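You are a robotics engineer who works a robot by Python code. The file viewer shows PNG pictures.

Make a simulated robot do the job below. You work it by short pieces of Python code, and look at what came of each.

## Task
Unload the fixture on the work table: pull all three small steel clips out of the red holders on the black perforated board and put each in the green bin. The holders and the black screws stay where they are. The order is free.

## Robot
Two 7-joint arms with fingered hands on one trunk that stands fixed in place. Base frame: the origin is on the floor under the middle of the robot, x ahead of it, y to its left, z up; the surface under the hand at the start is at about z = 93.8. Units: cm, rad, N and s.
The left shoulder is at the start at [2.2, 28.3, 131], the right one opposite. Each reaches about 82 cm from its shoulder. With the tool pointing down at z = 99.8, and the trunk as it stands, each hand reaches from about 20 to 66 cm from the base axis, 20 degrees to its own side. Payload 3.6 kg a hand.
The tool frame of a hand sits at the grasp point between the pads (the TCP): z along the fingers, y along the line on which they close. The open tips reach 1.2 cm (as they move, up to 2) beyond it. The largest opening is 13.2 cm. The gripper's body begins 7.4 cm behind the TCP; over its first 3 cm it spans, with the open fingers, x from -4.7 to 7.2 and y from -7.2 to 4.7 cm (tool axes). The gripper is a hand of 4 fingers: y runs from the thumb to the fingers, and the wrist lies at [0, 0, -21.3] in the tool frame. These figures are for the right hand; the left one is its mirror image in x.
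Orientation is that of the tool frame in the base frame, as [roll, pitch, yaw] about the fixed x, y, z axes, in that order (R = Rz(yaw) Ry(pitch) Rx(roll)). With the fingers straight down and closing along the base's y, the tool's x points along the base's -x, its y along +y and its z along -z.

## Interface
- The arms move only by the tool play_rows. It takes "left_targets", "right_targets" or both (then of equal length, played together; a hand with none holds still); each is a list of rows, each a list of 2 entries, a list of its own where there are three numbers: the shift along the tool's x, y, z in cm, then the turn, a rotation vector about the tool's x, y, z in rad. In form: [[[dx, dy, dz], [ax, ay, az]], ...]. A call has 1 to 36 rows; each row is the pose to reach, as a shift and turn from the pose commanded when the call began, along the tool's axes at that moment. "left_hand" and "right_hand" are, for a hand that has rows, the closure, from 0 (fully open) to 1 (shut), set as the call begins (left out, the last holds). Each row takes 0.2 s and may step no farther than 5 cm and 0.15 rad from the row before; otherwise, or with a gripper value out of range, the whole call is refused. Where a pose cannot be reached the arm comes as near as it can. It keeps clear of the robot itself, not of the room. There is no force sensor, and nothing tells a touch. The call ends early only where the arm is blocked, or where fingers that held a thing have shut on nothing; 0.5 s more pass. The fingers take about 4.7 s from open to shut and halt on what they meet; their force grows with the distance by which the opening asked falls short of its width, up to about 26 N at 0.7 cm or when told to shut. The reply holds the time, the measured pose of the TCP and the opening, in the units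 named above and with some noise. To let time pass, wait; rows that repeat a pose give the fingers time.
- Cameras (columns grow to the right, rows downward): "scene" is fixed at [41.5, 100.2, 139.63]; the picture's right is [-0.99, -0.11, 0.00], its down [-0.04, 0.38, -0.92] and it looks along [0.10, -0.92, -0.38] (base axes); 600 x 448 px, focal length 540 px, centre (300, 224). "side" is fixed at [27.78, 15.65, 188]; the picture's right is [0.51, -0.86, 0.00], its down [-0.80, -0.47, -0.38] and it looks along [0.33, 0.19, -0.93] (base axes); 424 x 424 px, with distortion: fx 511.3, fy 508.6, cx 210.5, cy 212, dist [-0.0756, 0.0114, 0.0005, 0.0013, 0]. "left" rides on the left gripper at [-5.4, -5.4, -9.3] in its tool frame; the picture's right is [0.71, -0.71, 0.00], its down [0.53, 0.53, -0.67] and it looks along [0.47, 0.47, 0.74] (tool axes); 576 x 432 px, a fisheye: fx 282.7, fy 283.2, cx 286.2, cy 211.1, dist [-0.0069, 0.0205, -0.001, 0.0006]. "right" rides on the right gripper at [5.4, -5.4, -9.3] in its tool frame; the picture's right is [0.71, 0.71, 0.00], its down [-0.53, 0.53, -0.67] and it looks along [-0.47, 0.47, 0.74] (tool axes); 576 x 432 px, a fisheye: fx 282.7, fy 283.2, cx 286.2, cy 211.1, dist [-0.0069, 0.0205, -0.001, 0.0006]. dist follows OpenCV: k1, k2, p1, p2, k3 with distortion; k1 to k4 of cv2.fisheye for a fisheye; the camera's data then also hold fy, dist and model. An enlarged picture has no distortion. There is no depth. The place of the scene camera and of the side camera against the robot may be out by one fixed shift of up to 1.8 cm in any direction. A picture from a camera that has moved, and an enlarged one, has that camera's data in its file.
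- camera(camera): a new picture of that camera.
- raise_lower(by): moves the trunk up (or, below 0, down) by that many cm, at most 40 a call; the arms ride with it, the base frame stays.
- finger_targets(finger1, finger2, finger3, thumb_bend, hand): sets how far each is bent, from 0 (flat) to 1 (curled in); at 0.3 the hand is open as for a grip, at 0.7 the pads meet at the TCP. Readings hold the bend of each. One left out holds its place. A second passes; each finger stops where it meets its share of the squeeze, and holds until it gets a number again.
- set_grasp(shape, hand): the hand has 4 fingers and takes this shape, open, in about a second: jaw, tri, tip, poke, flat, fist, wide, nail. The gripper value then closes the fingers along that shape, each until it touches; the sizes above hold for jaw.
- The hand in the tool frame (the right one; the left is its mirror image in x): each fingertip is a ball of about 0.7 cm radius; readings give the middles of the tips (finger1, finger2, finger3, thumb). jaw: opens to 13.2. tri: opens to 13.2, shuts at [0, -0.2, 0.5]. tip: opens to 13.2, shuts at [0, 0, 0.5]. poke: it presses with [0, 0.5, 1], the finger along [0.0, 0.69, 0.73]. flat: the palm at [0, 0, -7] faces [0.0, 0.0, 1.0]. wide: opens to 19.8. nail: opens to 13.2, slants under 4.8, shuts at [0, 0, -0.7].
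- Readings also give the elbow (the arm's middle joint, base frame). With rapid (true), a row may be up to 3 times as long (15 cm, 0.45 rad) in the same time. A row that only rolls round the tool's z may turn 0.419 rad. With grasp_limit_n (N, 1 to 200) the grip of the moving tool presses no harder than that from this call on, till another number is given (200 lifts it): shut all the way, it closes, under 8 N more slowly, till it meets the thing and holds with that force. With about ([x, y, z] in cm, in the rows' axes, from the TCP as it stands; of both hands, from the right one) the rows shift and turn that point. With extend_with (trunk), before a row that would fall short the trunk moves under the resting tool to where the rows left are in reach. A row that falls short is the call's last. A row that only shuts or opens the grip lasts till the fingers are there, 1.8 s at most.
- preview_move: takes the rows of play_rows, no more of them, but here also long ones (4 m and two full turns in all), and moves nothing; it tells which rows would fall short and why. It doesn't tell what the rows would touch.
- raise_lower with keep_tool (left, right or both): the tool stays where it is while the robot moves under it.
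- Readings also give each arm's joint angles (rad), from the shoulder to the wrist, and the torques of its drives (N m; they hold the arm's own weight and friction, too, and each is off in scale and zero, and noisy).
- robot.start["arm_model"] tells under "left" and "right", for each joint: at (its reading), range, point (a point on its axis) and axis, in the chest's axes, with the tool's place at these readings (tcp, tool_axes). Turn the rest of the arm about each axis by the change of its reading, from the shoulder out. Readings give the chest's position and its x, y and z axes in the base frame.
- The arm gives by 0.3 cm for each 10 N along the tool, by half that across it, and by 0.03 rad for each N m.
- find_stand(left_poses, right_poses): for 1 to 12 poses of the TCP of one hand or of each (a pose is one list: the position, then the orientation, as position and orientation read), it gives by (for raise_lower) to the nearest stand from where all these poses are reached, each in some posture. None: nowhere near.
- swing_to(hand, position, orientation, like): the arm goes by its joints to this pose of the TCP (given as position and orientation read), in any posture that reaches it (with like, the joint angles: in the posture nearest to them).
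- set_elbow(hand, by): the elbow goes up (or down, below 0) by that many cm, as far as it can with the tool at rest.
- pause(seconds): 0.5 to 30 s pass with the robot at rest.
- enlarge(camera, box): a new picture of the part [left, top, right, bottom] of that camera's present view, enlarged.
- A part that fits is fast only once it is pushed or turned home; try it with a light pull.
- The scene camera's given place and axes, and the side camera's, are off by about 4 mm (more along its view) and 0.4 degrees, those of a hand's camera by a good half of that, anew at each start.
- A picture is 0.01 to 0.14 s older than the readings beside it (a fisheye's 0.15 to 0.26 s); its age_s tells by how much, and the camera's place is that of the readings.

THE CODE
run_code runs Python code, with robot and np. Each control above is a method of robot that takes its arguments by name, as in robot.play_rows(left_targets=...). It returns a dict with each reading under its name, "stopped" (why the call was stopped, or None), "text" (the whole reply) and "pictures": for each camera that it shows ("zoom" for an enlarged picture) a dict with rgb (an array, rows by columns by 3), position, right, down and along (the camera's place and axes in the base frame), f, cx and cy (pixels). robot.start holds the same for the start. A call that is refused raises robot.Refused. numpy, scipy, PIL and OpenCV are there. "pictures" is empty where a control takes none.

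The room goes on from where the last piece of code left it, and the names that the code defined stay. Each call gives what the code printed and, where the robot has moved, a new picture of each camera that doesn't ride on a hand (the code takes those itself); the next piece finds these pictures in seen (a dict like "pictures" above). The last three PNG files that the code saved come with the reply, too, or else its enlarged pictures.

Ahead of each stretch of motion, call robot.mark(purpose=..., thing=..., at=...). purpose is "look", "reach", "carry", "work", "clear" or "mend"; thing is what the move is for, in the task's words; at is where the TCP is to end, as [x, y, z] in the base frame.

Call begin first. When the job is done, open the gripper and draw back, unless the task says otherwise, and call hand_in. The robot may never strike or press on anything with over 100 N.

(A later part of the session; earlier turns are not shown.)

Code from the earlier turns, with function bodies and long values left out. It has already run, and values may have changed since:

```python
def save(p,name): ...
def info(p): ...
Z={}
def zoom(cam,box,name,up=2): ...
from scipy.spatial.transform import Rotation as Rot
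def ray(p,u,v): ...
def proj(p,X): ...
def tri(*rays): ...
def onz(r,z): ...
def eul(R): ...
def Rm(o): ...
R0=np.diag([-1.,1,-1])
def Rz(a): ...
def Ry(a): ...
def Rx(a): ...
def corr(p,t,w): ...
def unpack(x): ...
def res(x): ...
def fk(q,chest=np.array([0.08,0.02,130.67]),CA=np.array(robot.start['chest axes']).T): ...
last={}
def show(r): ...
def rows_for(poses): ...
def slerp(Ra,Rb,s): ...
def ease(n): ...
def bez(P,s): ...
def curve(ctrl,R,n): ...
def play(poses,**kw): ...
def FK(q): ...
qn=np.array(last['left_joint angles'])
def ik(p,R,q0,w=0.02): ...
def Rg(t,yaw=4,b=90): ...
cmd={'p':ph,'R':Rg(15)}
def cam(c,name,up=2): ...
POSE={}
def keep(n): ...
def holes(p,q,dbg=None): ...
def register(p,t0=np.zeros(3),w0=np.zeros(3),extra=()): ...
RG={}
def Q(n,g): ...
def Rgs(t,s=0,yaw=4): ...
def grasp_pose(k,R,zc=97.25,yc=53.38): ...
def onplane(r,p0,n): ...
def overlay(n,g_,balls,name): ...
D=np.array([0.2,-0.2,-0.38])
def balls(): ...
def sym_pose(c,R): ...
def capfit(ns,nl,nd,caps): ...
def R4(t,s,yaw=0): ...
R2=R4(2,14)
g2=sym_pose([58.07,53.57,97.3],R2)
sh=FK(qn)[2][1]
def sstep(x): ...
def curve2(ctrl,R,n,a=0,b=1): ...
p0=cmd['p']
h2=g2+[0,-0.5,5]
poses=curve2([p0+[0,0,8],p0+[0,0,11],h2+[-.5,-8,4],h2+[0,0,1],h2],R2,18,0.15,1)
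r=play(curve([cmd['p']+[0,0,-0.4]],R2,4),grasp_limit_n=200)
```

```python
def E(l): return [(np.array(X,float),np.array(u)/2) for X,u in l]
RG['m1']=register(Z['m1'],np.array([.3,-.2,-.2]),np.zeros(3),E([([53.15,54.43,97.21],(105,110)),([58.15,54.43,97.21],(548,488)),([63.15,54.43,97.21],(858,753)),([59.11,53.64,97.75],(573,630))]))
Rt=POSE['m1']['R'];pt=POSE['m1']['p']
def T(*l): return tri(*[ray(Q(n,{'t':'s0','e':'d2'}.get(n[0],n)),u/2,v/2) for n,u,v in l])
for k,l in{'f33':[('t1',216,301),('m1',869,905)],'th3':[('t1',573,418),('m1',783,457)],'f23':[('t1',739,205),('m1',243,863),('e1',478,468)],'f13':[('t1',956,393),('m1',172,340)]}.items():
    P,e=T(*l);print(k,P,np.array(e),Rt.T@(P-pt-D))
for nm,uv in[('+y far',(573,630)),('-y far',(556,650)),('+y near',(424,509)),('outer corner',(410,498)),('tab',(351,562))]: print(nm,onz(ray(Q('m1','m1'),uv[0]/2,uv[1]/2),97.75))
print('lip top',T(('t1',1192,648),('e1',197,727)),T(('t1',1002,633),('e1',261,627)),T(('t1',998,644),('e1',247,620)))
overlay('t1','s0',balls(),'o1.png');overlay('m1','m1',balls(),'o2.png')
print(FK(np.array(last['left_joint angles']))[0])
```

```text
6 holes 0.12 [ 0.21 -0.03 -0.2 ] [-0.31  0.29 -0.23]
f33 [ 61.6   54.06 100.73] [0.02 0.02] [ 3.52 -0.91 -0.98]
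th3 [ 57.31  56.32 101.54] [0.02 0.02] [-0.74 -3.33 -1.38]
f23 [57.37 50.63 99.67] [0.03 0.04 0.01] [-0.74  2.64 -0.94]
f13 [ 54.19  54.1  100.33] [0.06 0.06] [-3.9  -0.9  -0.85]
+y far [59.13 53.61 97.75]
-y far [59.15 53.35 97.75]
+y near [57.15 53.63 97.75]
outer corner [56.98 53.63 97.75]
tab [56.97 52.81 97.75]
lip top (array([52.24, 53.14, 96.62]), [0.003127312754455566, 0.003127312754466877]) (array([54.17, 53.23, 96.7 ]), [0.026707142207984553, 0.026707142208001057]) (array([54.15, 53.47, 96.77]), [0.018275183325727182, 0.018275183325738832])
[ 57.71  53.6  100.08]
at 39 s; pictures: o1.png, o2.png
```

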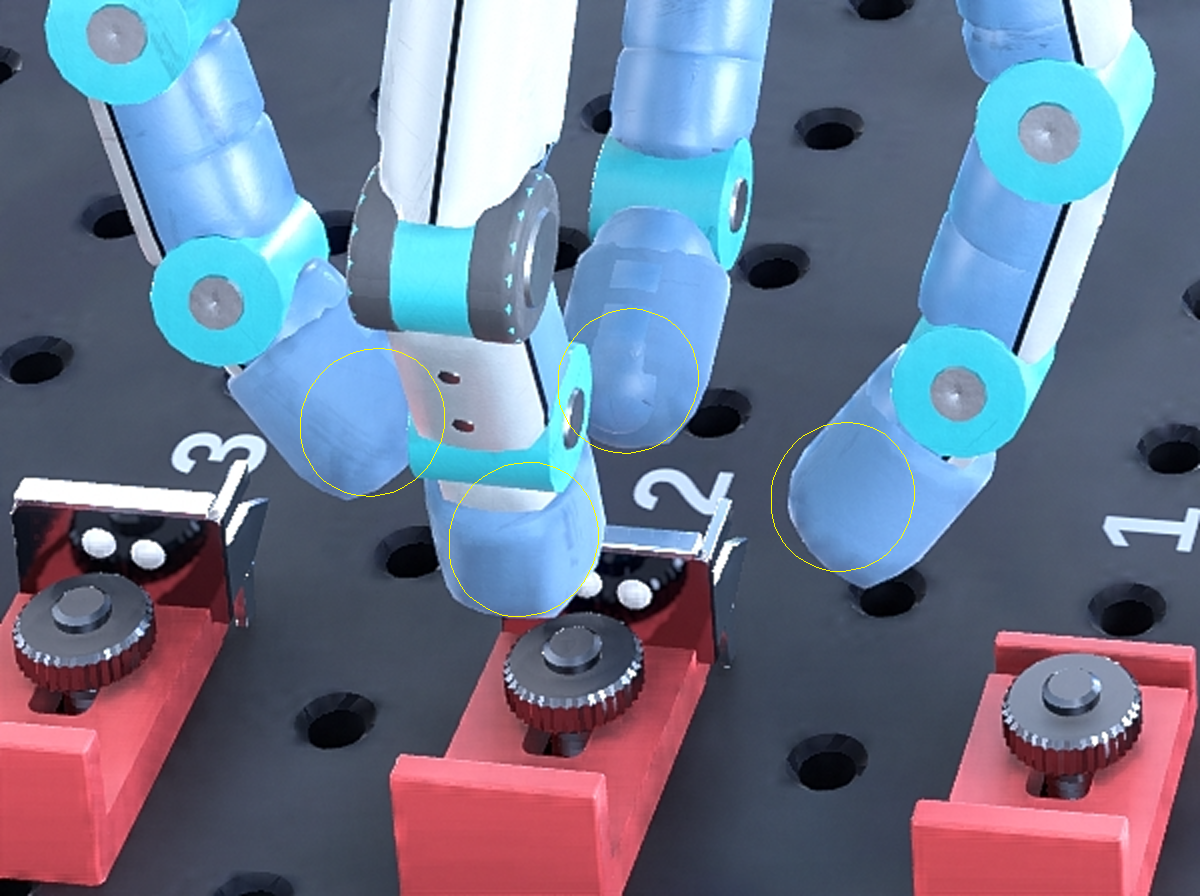

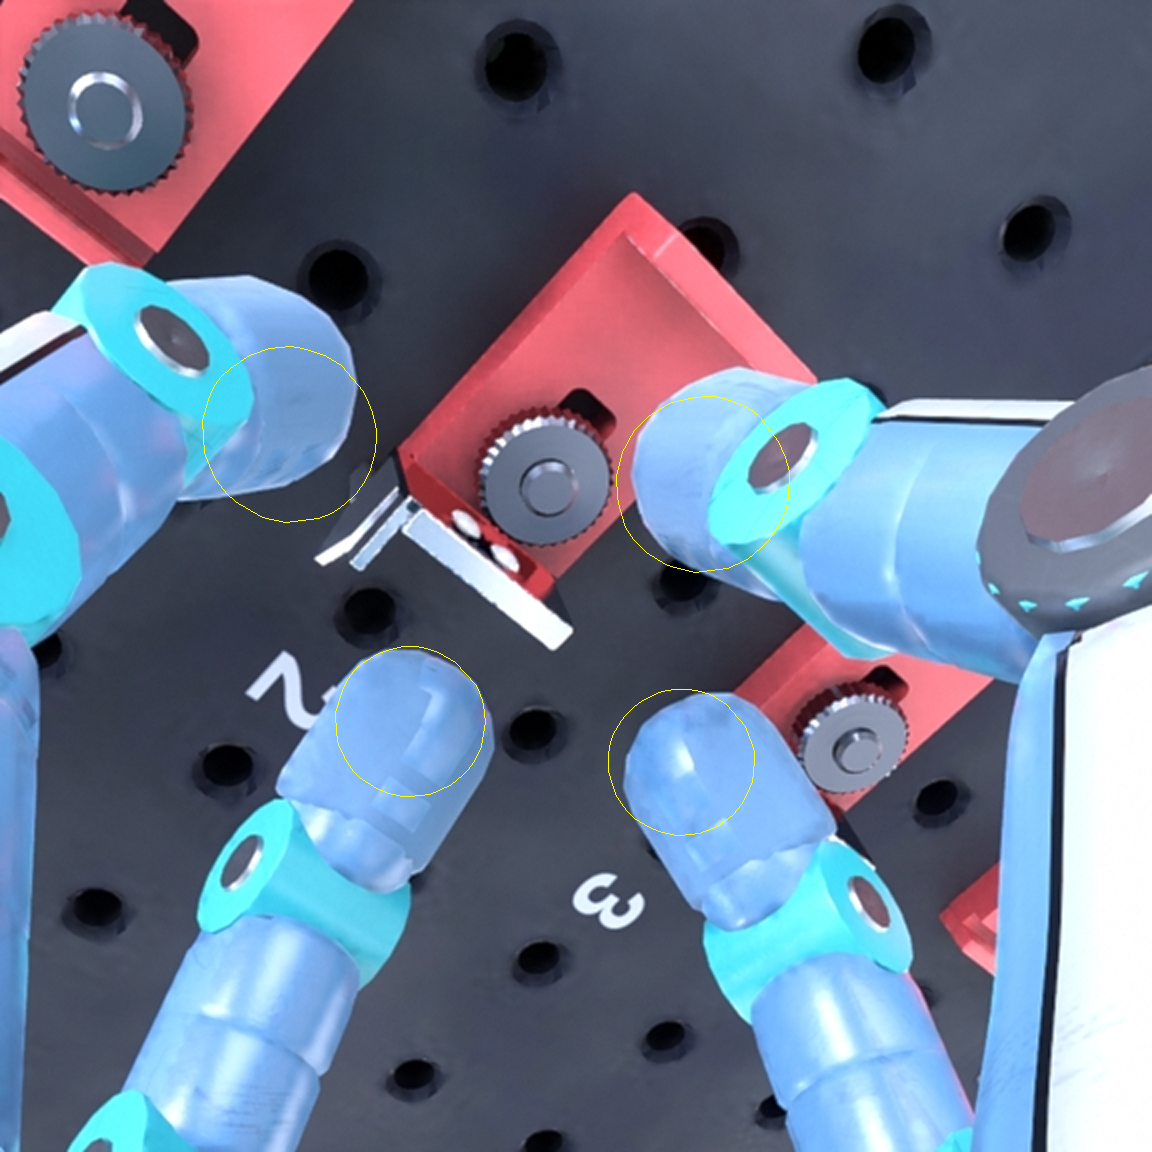

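```python
def camR(q): return np.stack([q['right'],q['down'],q['along']],1)
q=Q('m1','m1');cpin=camR(q).T@(np.array([58.16,53.66,99.05])-q['position'])
def pinch_centre(n): q=Q(n,n);return q['position']+camR(q)@cpin
def locate(n='mw'):
    r=robot.enlarge(camera='left',box=[160,30,420,300]);Z[n]=r['pictures']['zoom']
    RG[n]=register(Z[n],RG['m1'][:3],RG['m1'][3:]);c=pinch_centre(n);print('pinch centre',c);return c
c0=locate()
r=play(curve([cmd['p']+[-0.1,-0.1,-0.5],cmd['p']+[-0.1,-0.1,-1.72]],R2,5));print(balls())
c=locate()-c0+[58.16,53.66,99.05];print(c)
if np.all(np.abs(c-[58.06,53.56,97.3])<[.2,.12,.15]):
    r=robot.finger_targets(hand='left',finger1=0.648,finger3=0.648);show(r);print(balls())
zoom('left',[200,100,380,280],'m2');keep('m2')
zoom('scene',[150,360,250,440],'t2')
```

```text
9 holes 0.11 [ 0.17 -0.06 -0.24] [-0.2   0.11 -0.22]
pinch centre [58.15 53.65 99.02]
{'stopped': None, 't': 40.4, 'left_position': [57.81, 53.53, 98.31], 'left_orientation': [-2.896, -0.038, -0.002], 'left_finger_gap': 1.58, 'left_bend': [0.61, 0.65, 0.61, 0.6], 'left_fingertips': [[-2.1, 0.07, 0.5], [0.0, 1.44, 0.54], [2.18, 0.0, 0.56], [-0.01, -2.18, 0.47]], 'left_joint angles': [1.251, 1.058, -1.117, 0.913, -1.845, 1.55, 1.681], 'left_joint torques': [9.56, 5.84, 4.56, 0.37, -0.23, -0.1, -0.07], 'left_elbow': [27.99, 48.06, 119.59], 'chest position': [0.44, -0.03, 118.81]}
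cmd [57.75 53.55 98.34] err [ 0.06 -0.02 -0.03] [ 0.07 -0.18 -0.11]
[[55.93 53.39 97.35]
 [58.04 52.06 97.06]
 [60.21 53.46 97.47]
 [58.   55.56 98.  ]]
5 holes 0.07 [ 0.34 -0.11  0.09] [-0.29  0.74 -0.08]
pinch centre [58.03 53.51 97.43]
[58.03 53.52 97.46]
m2 2.92 times; it has an f, cx and cy of its own (576, 576, 3) 825.4 274.7 359.3
t2 5.60 times; it has an f, cx and cy of its own (448, 600, 3) 3026.0 860.0 -761.6
at 40 s; pictures: scene, side, m2.png, t2.png
```

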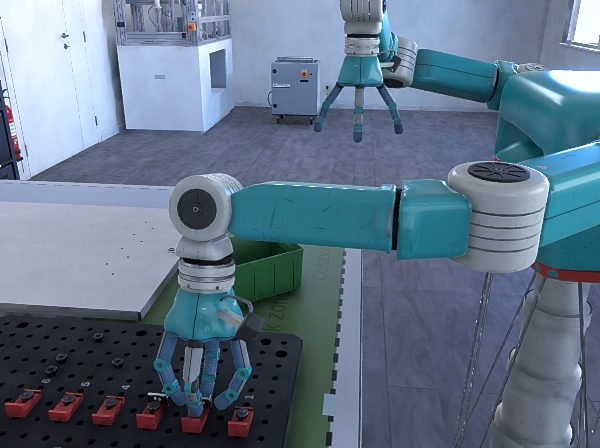

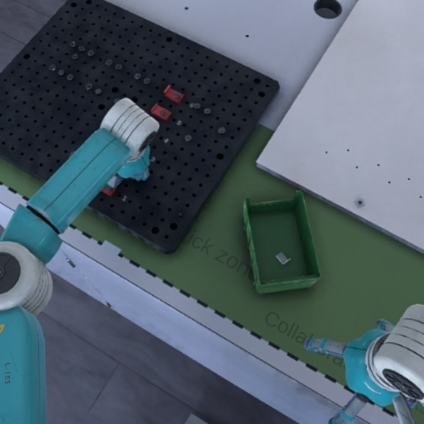

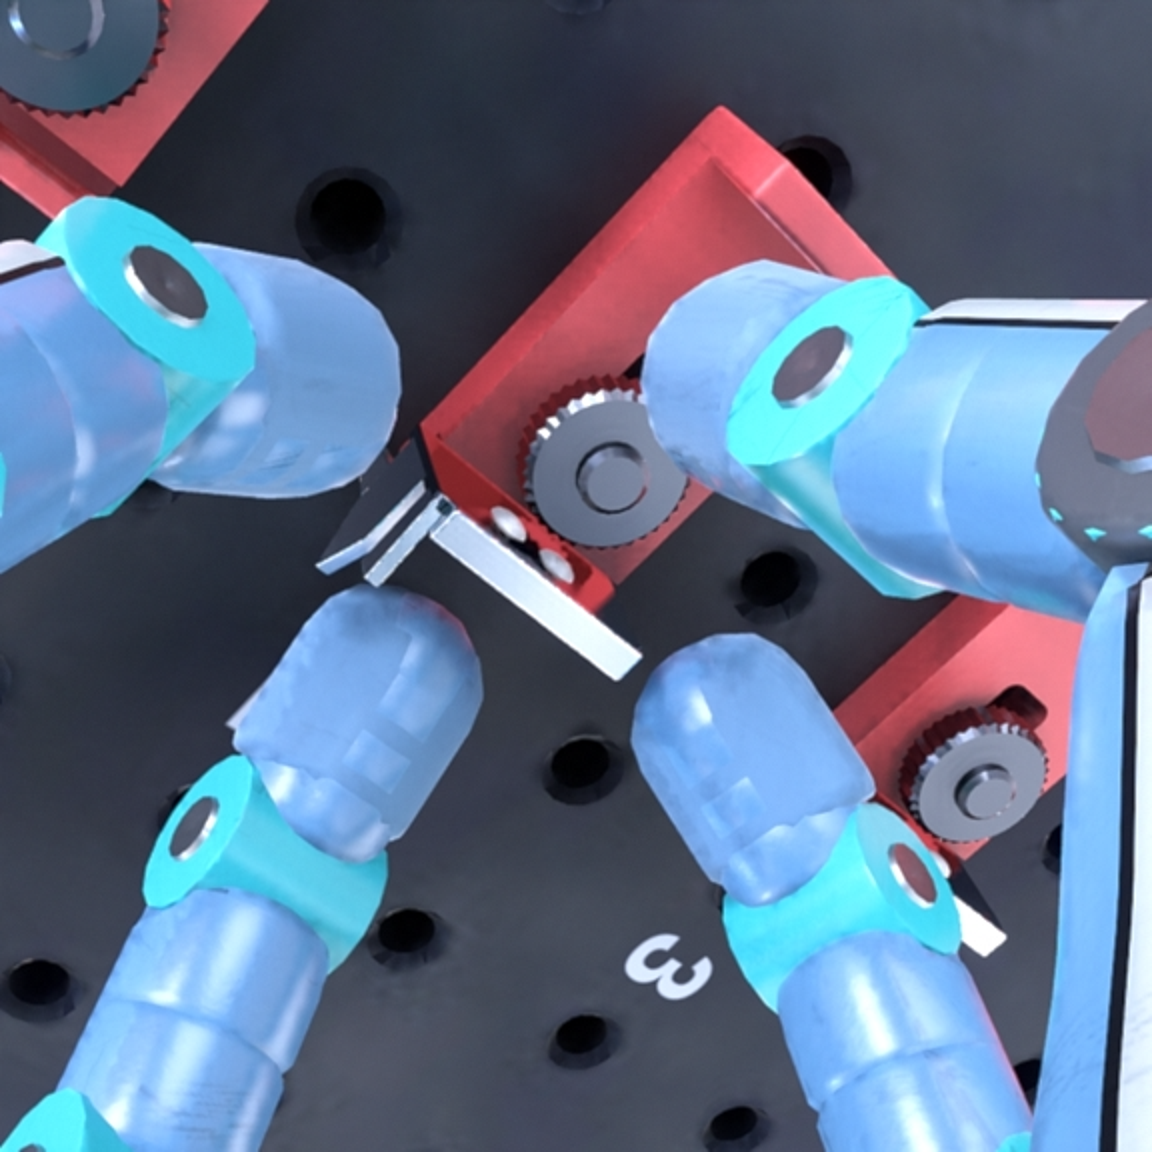

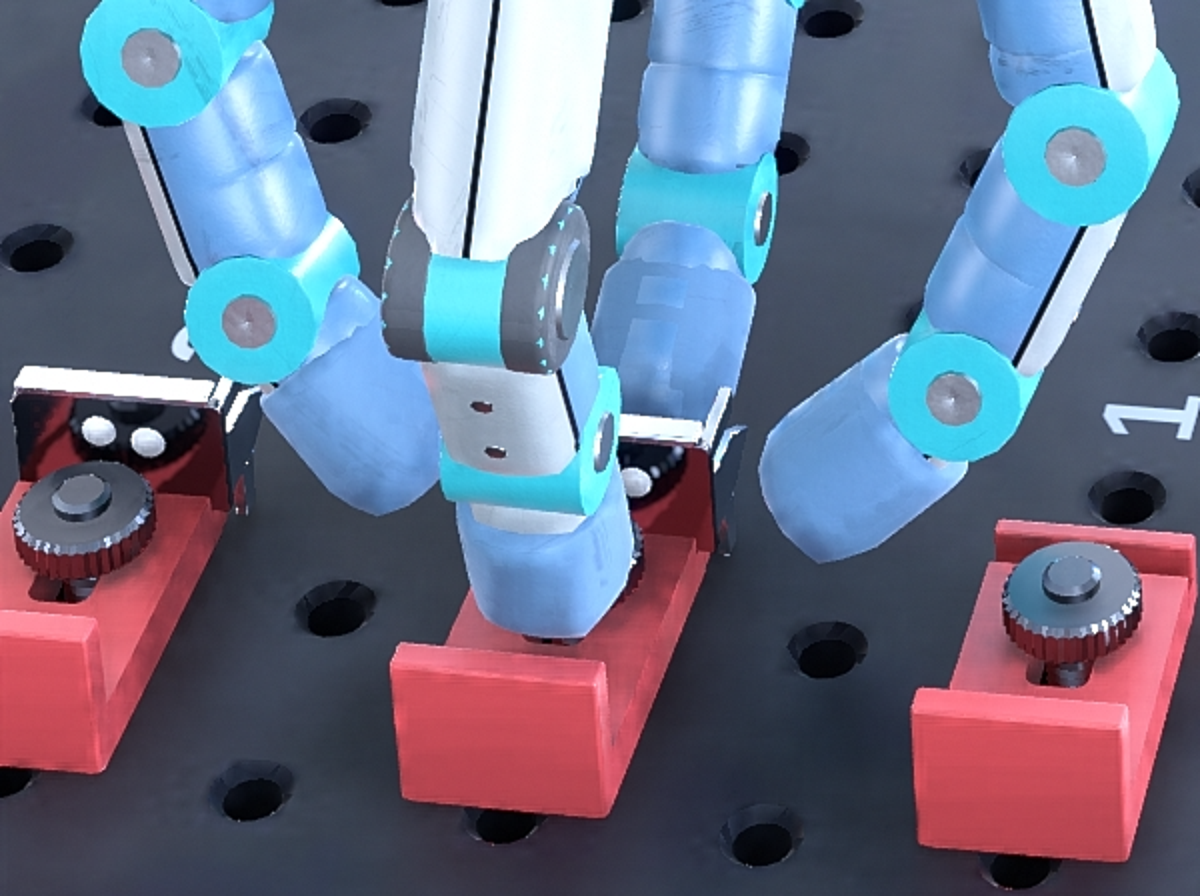

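```python
RG['m2']=RG['mw']
ref={'f33':np.array([61.6,54.06,100.73]),'th3':np.array([57.31,56.32,101.54]),'f23':np.array([57.37,50.63,99.67])}
for k,l in{'f33':[('t2',248,320),('m2',912,874)],'th3':[('t2',604,442),('m2',811,366)],'f23':[('t2',763,219),('m2',195,828)]}.items():
    P,e=T(*l);print(k,P-ref[k]+[58.16,53.66,99.05],np.array(e))
r=play([(cmd['p']+[0.02,0.03,-0.2],R2)])
c=locate()
r=robot.finger_targets(hand='left',finger1=0.648,finger3=0.648);show(r);print(balls())
zoom('left',[200,100,380,280],'m3');keep('m3')
zoom('scene',[150,360,250,440],'t3')
```

```text
f33 [58.04 53.52 97.38] [0.02 0.02]
th3 [58.06 53.49 97.36] [0.04 0.04]
f23 [58.11 53.38 97.24] [0.04 0.04]
{'stopped': None, 't': 41.1, 'left_position': [57.69, 53.57, 98.14], 'left_orientation': [-2.896, -0.038, -0.002], 'left_finger_gap': 1.58, 'left_bend': [0.61, 0.65, 0.61, 0.6], 'left_fingertips': [[-2.1, 0.07, 0.5], [0.0, 1.44, 0.54], [2.18, 0.0, 0.56], [-0.01, -2.18, 0.47]], 'left_joint angles': [1.25, 1.058, -1.117, 0.915, -1.845, 1.548, 1.682], 'left_joint torques': [9.23, 5.8, 4.54, 0.35, -0.26, -0.16, -0.09], 'left_elbow': [27.77, 48.47, 119.19], 'chest position': [0.44, -0.03, 118.81]}
cmd [57.77 53.58 98.14] err [-0.08 -0.01 -0.  ] [ 0.07 -0.18 -0.11]
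5 holes 0.02 [ 0.39 -0.08 -0.07] [-0.26  0.4  -0.14]
pinch centre [58.04 53.5  97.19]
{'stopped': None, 't': 42.0, 'left_position': [57.72, 53.58, 98.06], 'left_orientation': [-2.898, -0.038, -0.002], 'left_finger_gap': 1.24, 'left_bend': [0.64, 0.65, 0.63, 0.6], 'left_fingertips': [[-1.67, -0.07, 0.56], [0.0, 1.44, 0.54], [1.77, 0.02, 0.63], [-0.01, -2.18, 0.47]], 'left_joint angles': [1.248, 1.058, -1.117, 0.915, -1.845, 1.546, 1.682], 'left_joint torques': [9.78, 6.27, 4.68, 0.57, -0.25, -0.09, -0.06], 'left_elbow': [27.77, 48.47, 119.19], 'chest position': [0.44, -0.03, 118.81]}
[[56.27 53.59 97.09]
 [57.95 52.11 96.81]
 [59.71 53.51 97.13]
 [57.91 55.61 97.75]]
m3 2.92 times; it has an f, cx and cy of its own (576, 576, 3) 825.4 274.7 359.3
t3 5.60 times; it has an f, cx and cy of its own (448, 600, 3) 3026.0 860.0 -761.6
at 42 s; pictures: scene, side, m3.png, t3.png
```

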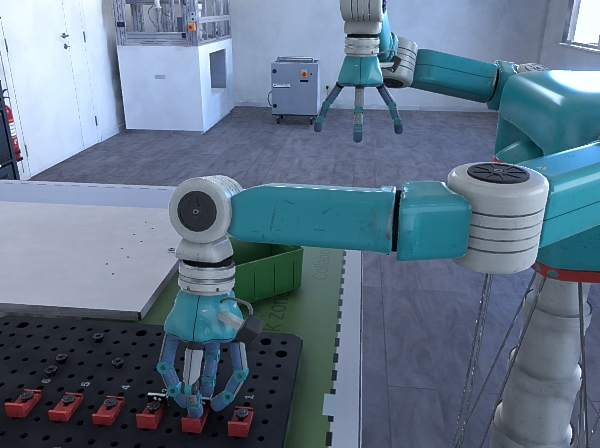

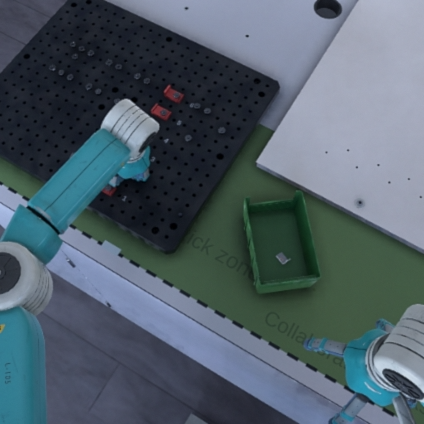

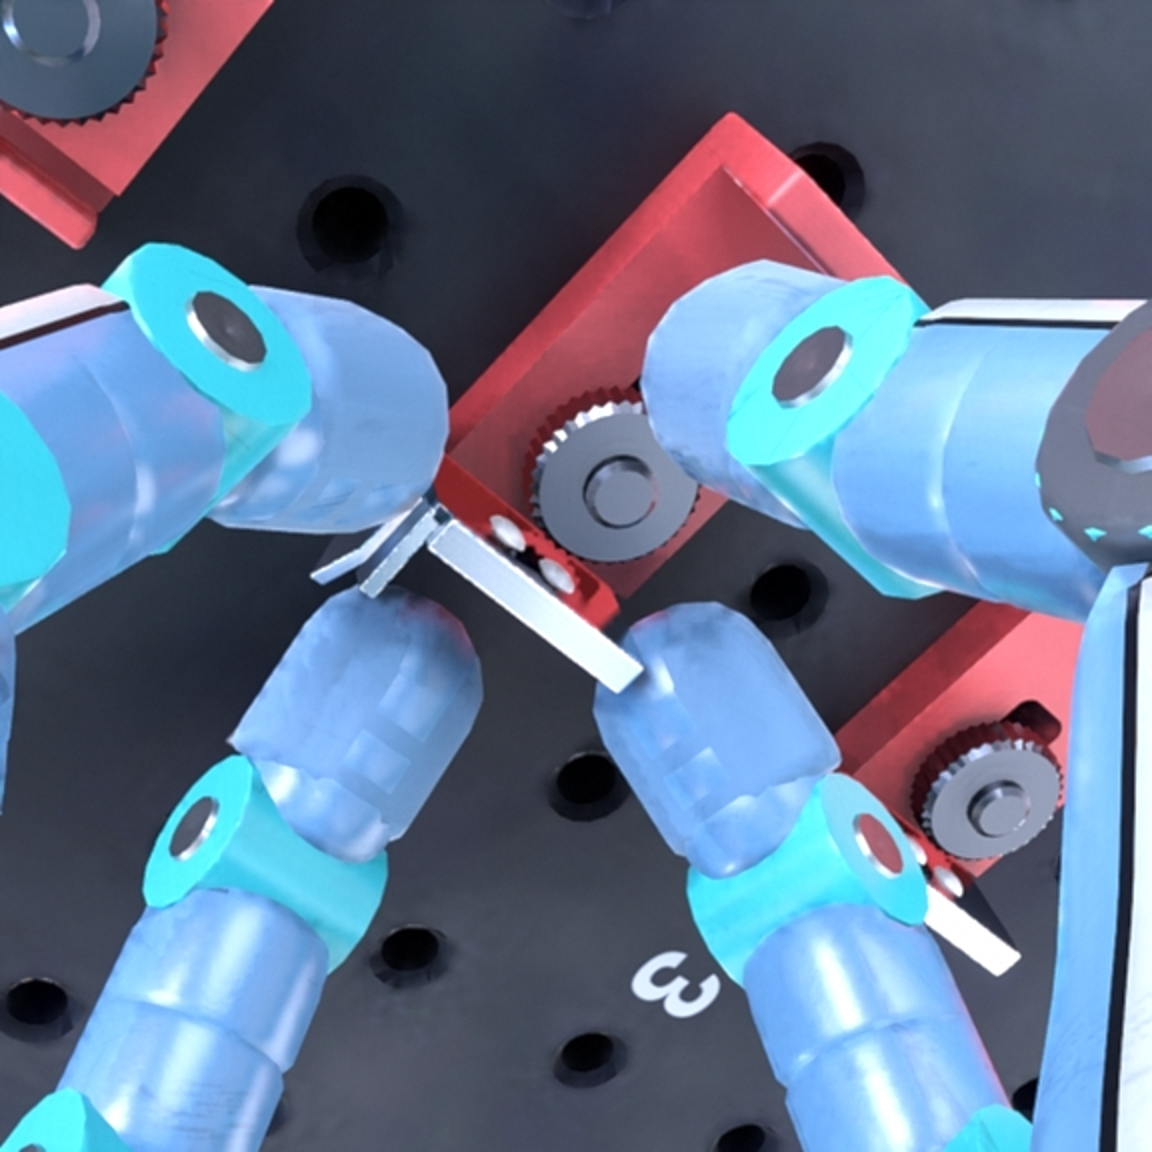

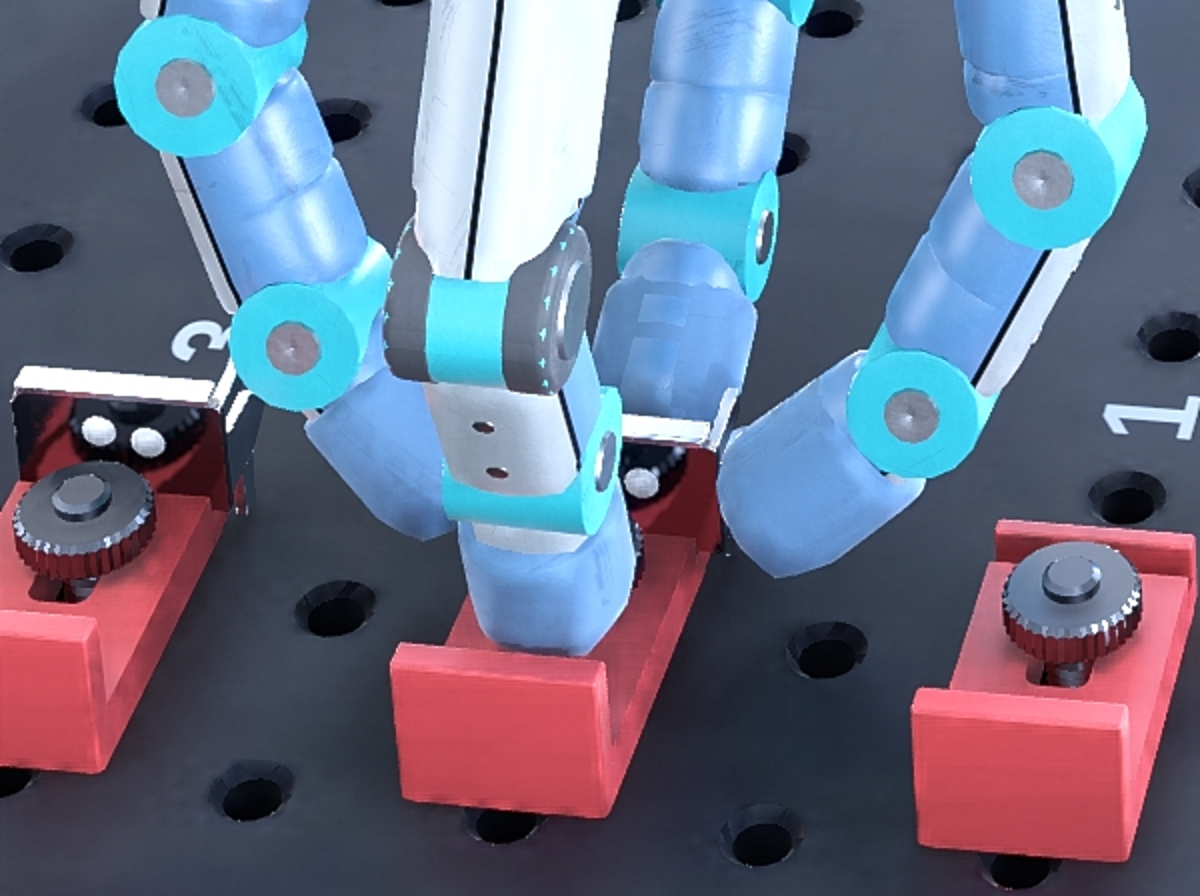

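```python
robot.mark(purpose='work',thing='steel clip in holder 2',at=(cmd['p']+[0,0,3]).tolist())
g2c=cmd['p'].copy()
r=play([(g2c+[0,0.02,0.35],R2),(g2c+[0,0.04,0.7],R2)]);print(balls())
r=robot.finger_targets(hand='left',finger2=0.72,thumb_bend=0.70);show(r);print(balls())
zoom('left',[200,100,380,280],'m4');keep('m4')
zoom('scene',[150,360,250,440],'t4')
zoom('side',[100,145,150,195],'e4')
```

```text
{'stopped': None, 't': 42.7, 'left_position': [57.81, 53.62, 98.74], 'left_orientation': [-2.898, -0.038, -0.002], 'left_finger_gap': 1.24, 'left_bend': [0.64, 0.65, 0.63, 0.6], 'left_fingertips': [[-1.67, -0.07, 0.56], [0.0, 1.44, 0.54], [1.77, 0.02, 0.63], [-0.01, -2.18, 0.47]], 'left_joint angles': [1.258, 1.063, -1.115, 0.916, -1.843, 1.559, 1.681], 'left_joint torques': [9.81, 6.2, 4.7, 0.48, -0.18, -0.03, -0.11], 'left_elbow': [27.88, 48.6, 119.76], 'chest position': [0.43, -0.04, 118.81]}
cmd [57.77 53.62 98.84] err [ 0.04  0.   -0.1 ] [-0.04 -0.18 -0.12]
[[56.36 53.63 97.77]
 [58.04 52.15 97.49]
 [59.8  53.55 97.81]
 [58.   55.65 98.43]]
{'stopped': None, 't': 44.0, 'left_position': [57.8, 53.62, 98.69], 'left_orientation': [-2.898, -0.038, -0.002], 'left_finger_gap': 0.34, 'left_bend': [0.64, 0.72, 0.63, 0.69], 'left_fingertips': [[-1.67, -0.07, 0.56], [0.06, 0.33, 0.29], [1.73, -0.04, 0.68], [0.02, -0.71, 0.51]], 'left_joint angles': [1.258, 1.061, -1.115, 0.916, -1.843, 1.559, 1.681], 'left_joint torques': [9.25, 5.93, 4.8, 0.28, -0.24, -0.07, -0.08], 'left_elbow': [27.88, 48.6, 119.76], 'chest position': [0.44, -0.03, 118.81]}
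[[56.35 53.63 97.72]
 [58.07 53.17 97.95]
 [59.75 53.62 97.73]
 [58.03 54.23 97.99]]
m4 2.92 times; it has an f, cx and cy of its own (576, 576, 3) 825.4 274.7 359.3
t4 5.60 times; it has an f, cx and cy of its own (448, 600, 3) 3026.0 860.0 -761.6
e4 8.39 times; it has an f, cx and cy of its own (424, 424, 3) 4288.2 932.1 567.8
at 44 s; pictures: scene, side, m4.png, t4.png, e4.png
```

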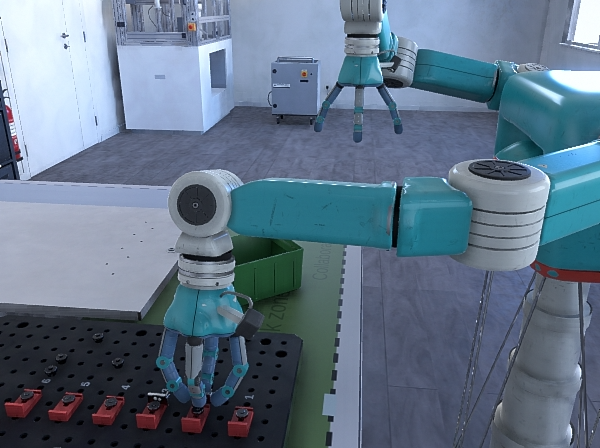

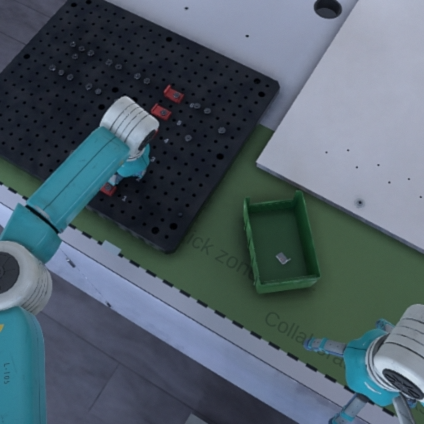

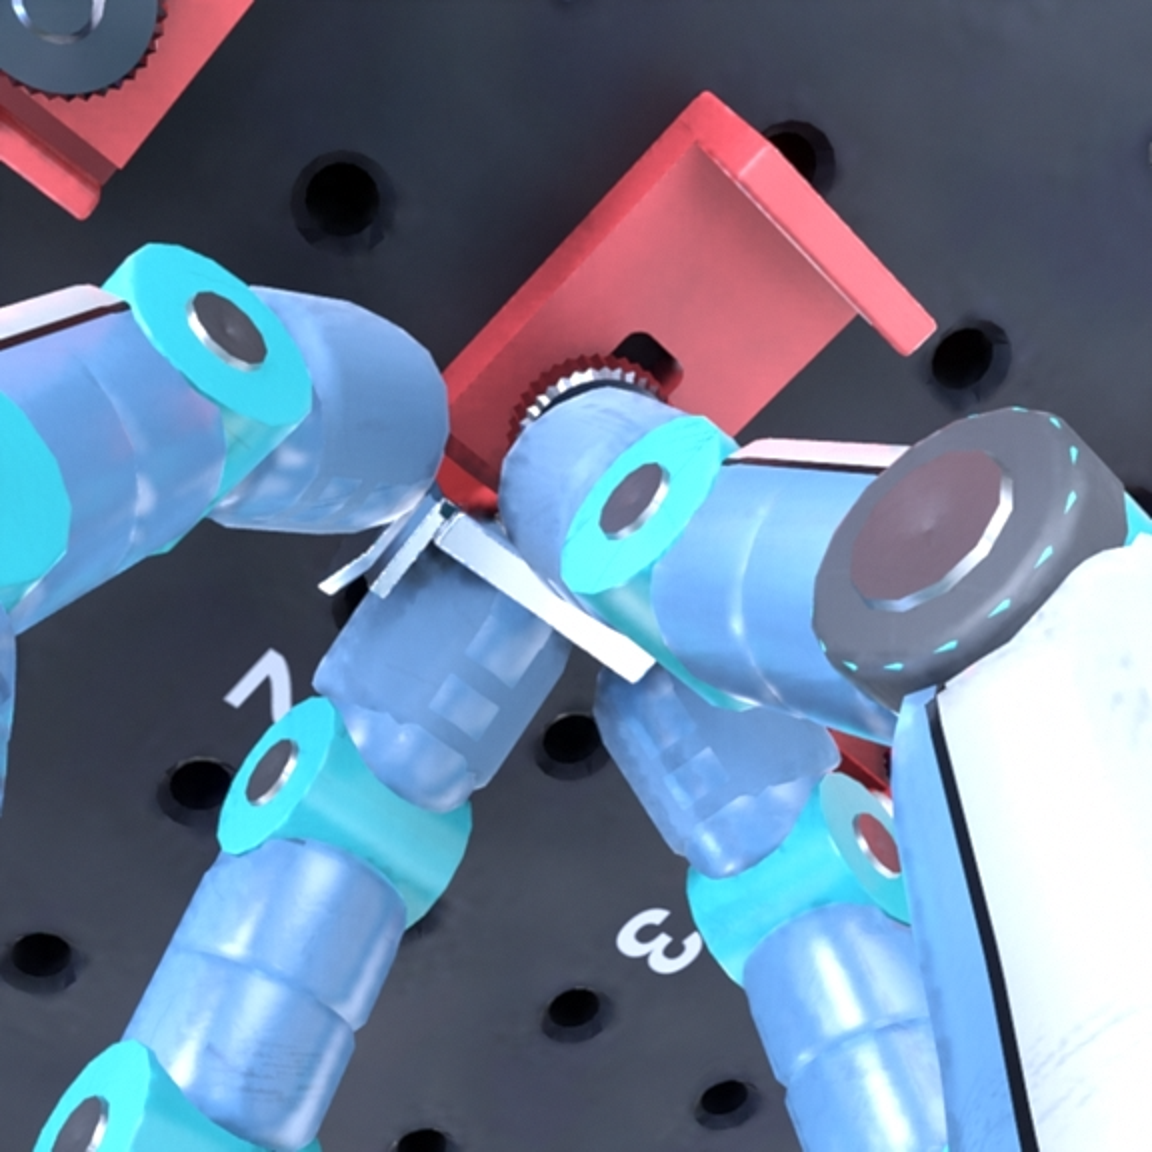

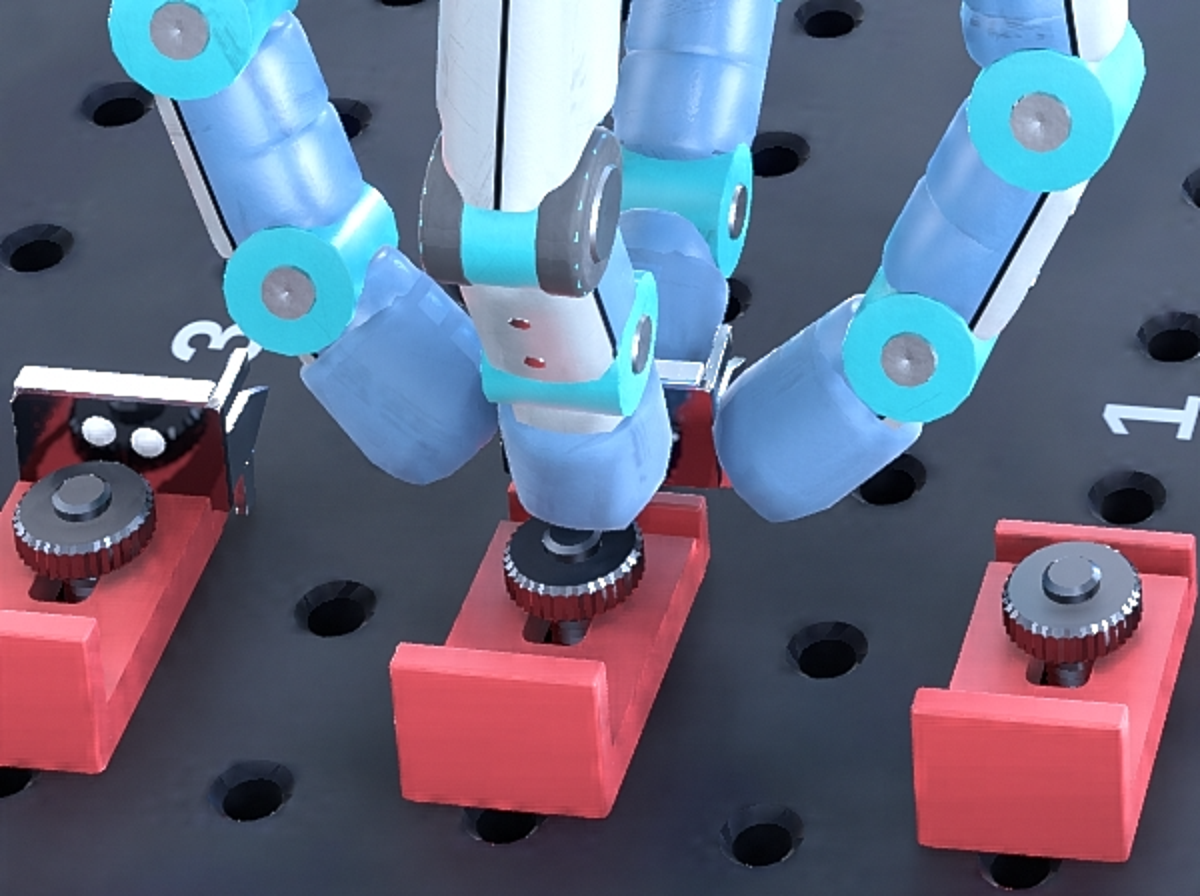

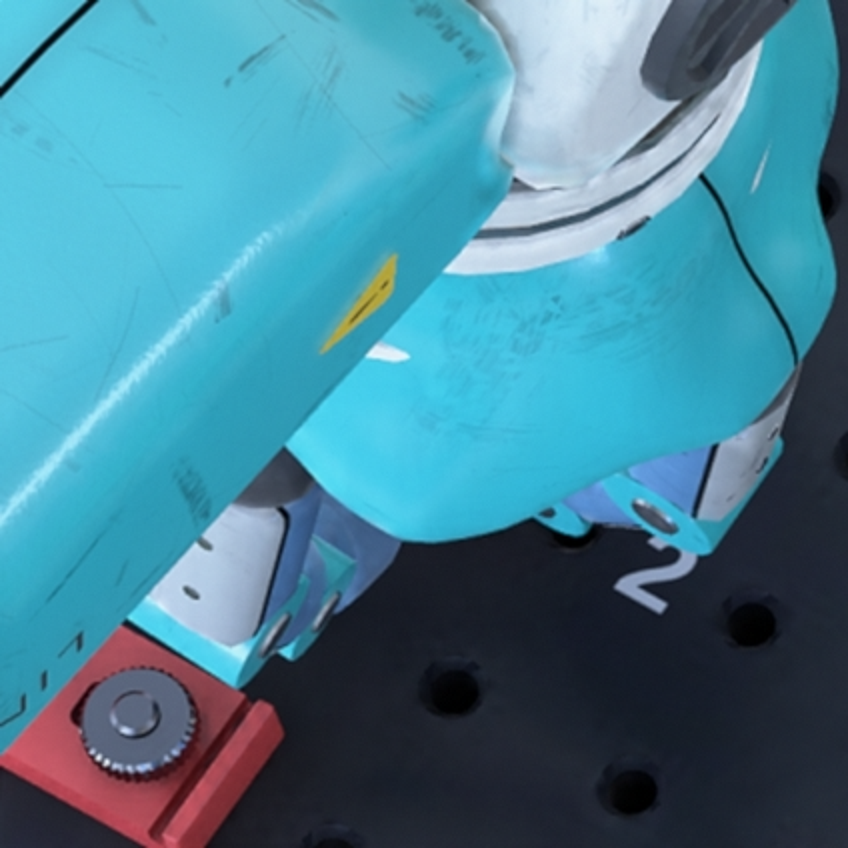

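```python
zoom('side',[140,130,340,330],'d0b')
```

```text
d0b 2.09 times; it has an f, cx and cy of its own (424, 424, 3) 1070.7 149.6 173.6
at 44 s; pictures: d0b.png
```

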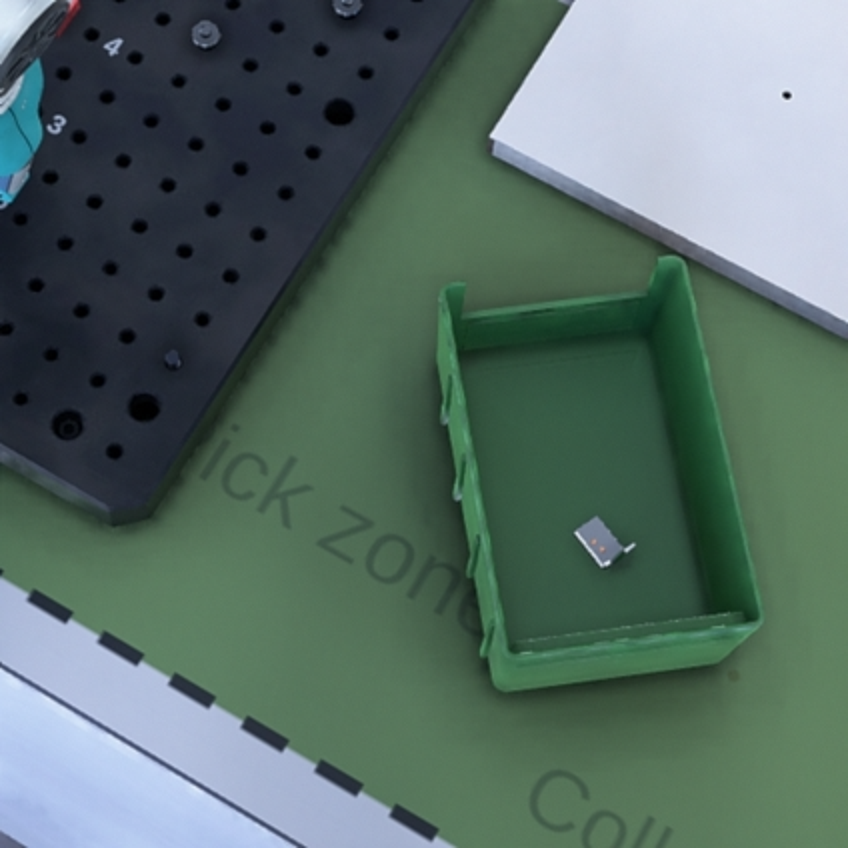

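```python
qd=Q('d0b','d2')
BC=np.array([onz(ray(qd,u/2,v/2),100.97) for u,v in[(759,623),(506,654),(682,259),(445,287)]]);print(BC)
cb=BC.mean(0);ub=(BC[2]+BC[3]-BC[0]-BC[1]);ub/=np.linalg.norm(ub);yb=np.degrees(np.arctan2(ub[1],ub[0]));print(cb,yb,onz(ray(qd,300,271),94.1))
Db=np.array([0.2,0.0,-0.28])
def Rbin(t): return Rz(yb)@Ry(-t)@Rz(-45)@Rz(180)@R0
Rb2=Rbin(6);pb2=cb+2.2*ub-Db;pb2[2]=96.2
ab=pb2-Rb2[:,2]*7.6
p0=cmd['p']
poses=curve2([p0+[0,0,4],p0+[-1,0,9],ab+[-2,8,5],ab+[0,0,2],ab],Rb2,18,0.1,0.95)
for p,R in poses: print(p,np.linalg.norm(p-21.3*R[:,2]-sh).round(1))
pv=robot.preview_move(left_targets=rows_for(poses+[(pb2,Rb2)]))['text'];print(pv)
if pv.startswith('every'):
    robot.mark(purpose='carry',thing='steel clip 2 to the green bin',at=pb2.tolist())
    r=play(poses);print(balls())
    cam('left','Lc');keep('Lc')
    zoom('scene',[160,195,330,320],'sc1')
    zoom('side',[225,175,350,300],'dc1')
```

```text
[[ 56.67  11.37 100.97]
 [ 50.21  19.69 100.97]
 [ 69.72  21.54 100.97]
 [ 63.22  29.84 100.97]]
[ 59.96  20.61 100.97] 37.9616821903881 [58.7 18.8 94.1]
[57.76 53.61 99.5 ] 58.2
[ 57.73  53.54 100.33] 58.1
[ 57.69  53.26 101.31] 58.1
[ 57.65  52.62 102.39] 57.9
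[ 57.65  51.43 103.48] 57.6
[ 57.7   49.56 104.53] 57.2
[ 57.83  46.98 105.44] 56.7
[ 58.06  43.74 106.15] 56.2
[ 58.38  40.05 106.61] 55.9
[ 58.77  36.16 106.82] 55.8
[ 59.2   32.39 106.77] 55.9
[ 59.63  29.01 106.5 ] 56.2
[ 60.03  26.22 106.08] 56.6
[ 60.36  24.13 105.57] 57.0
[ 60.61  22.73 105.03] 57.2
[ 60.77  21.92 104.52] 57.4
[ 60.84  21.56 104.09] 57.5
[ 60.86  21.47 103.76] 57.5
every row is in reach
left fingertips at the last pose, as now bent (base frame): [[59.9, 22.2, 95.6], [61.5, 21.6, 95.9], [63.2, 21.8, 95.7], [61.6, 22.7, 95.7]]
{'stopped': None, 't': 48.1, 'left_position': [60.95, 21.48, 103.54], 'left_orientation': [-3.063, -0.076, -0.126], 'left_finger_gap': 0.32, 'left_bend': [0.64, 0.72, 0.63, 0.69], 'left_fingertips': [[-1.67, -0.07, 0.56], [0.04, 0.46, 0.25], [1.73, -0.04, 0.68], [0.02, -0.71, 0.51]], 'left_joint angles': [1.48, 0.632, -1.082, 1.018, -1.77, 1.689, 2.103], 'left_joint torques': [10.92, 4.3, 5.04, 0.96, -0.17, -0.16, -0.03], 'left_elbow': [34.71, 35.43, 121.25], 'chest position': [0.45, -0.04, 118.81]}
cmd [ 60.86  21.47 103.76] err [ 0.09  0.01 -0.22] [ 0.24 -0.15 -0.  ]
[[ 59.55  21.6  102.48]
 [ 61.16  20.84 102.88]
 [ 62.92  21.15 102.62]
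 [ 61.3   22.02 102.71]]
sc1 3.53 times; it has an f, cx and cy of its own (448, 600, 3) 1907.2 494.1 105.8
dc1 3.35 times; it has an f, cx and cy of its own (424, 424, 3) 1714.1 -47.8 125.3
at 48 s; pictures: scene, side, Lc.png, sc1.png, dc1.png
```

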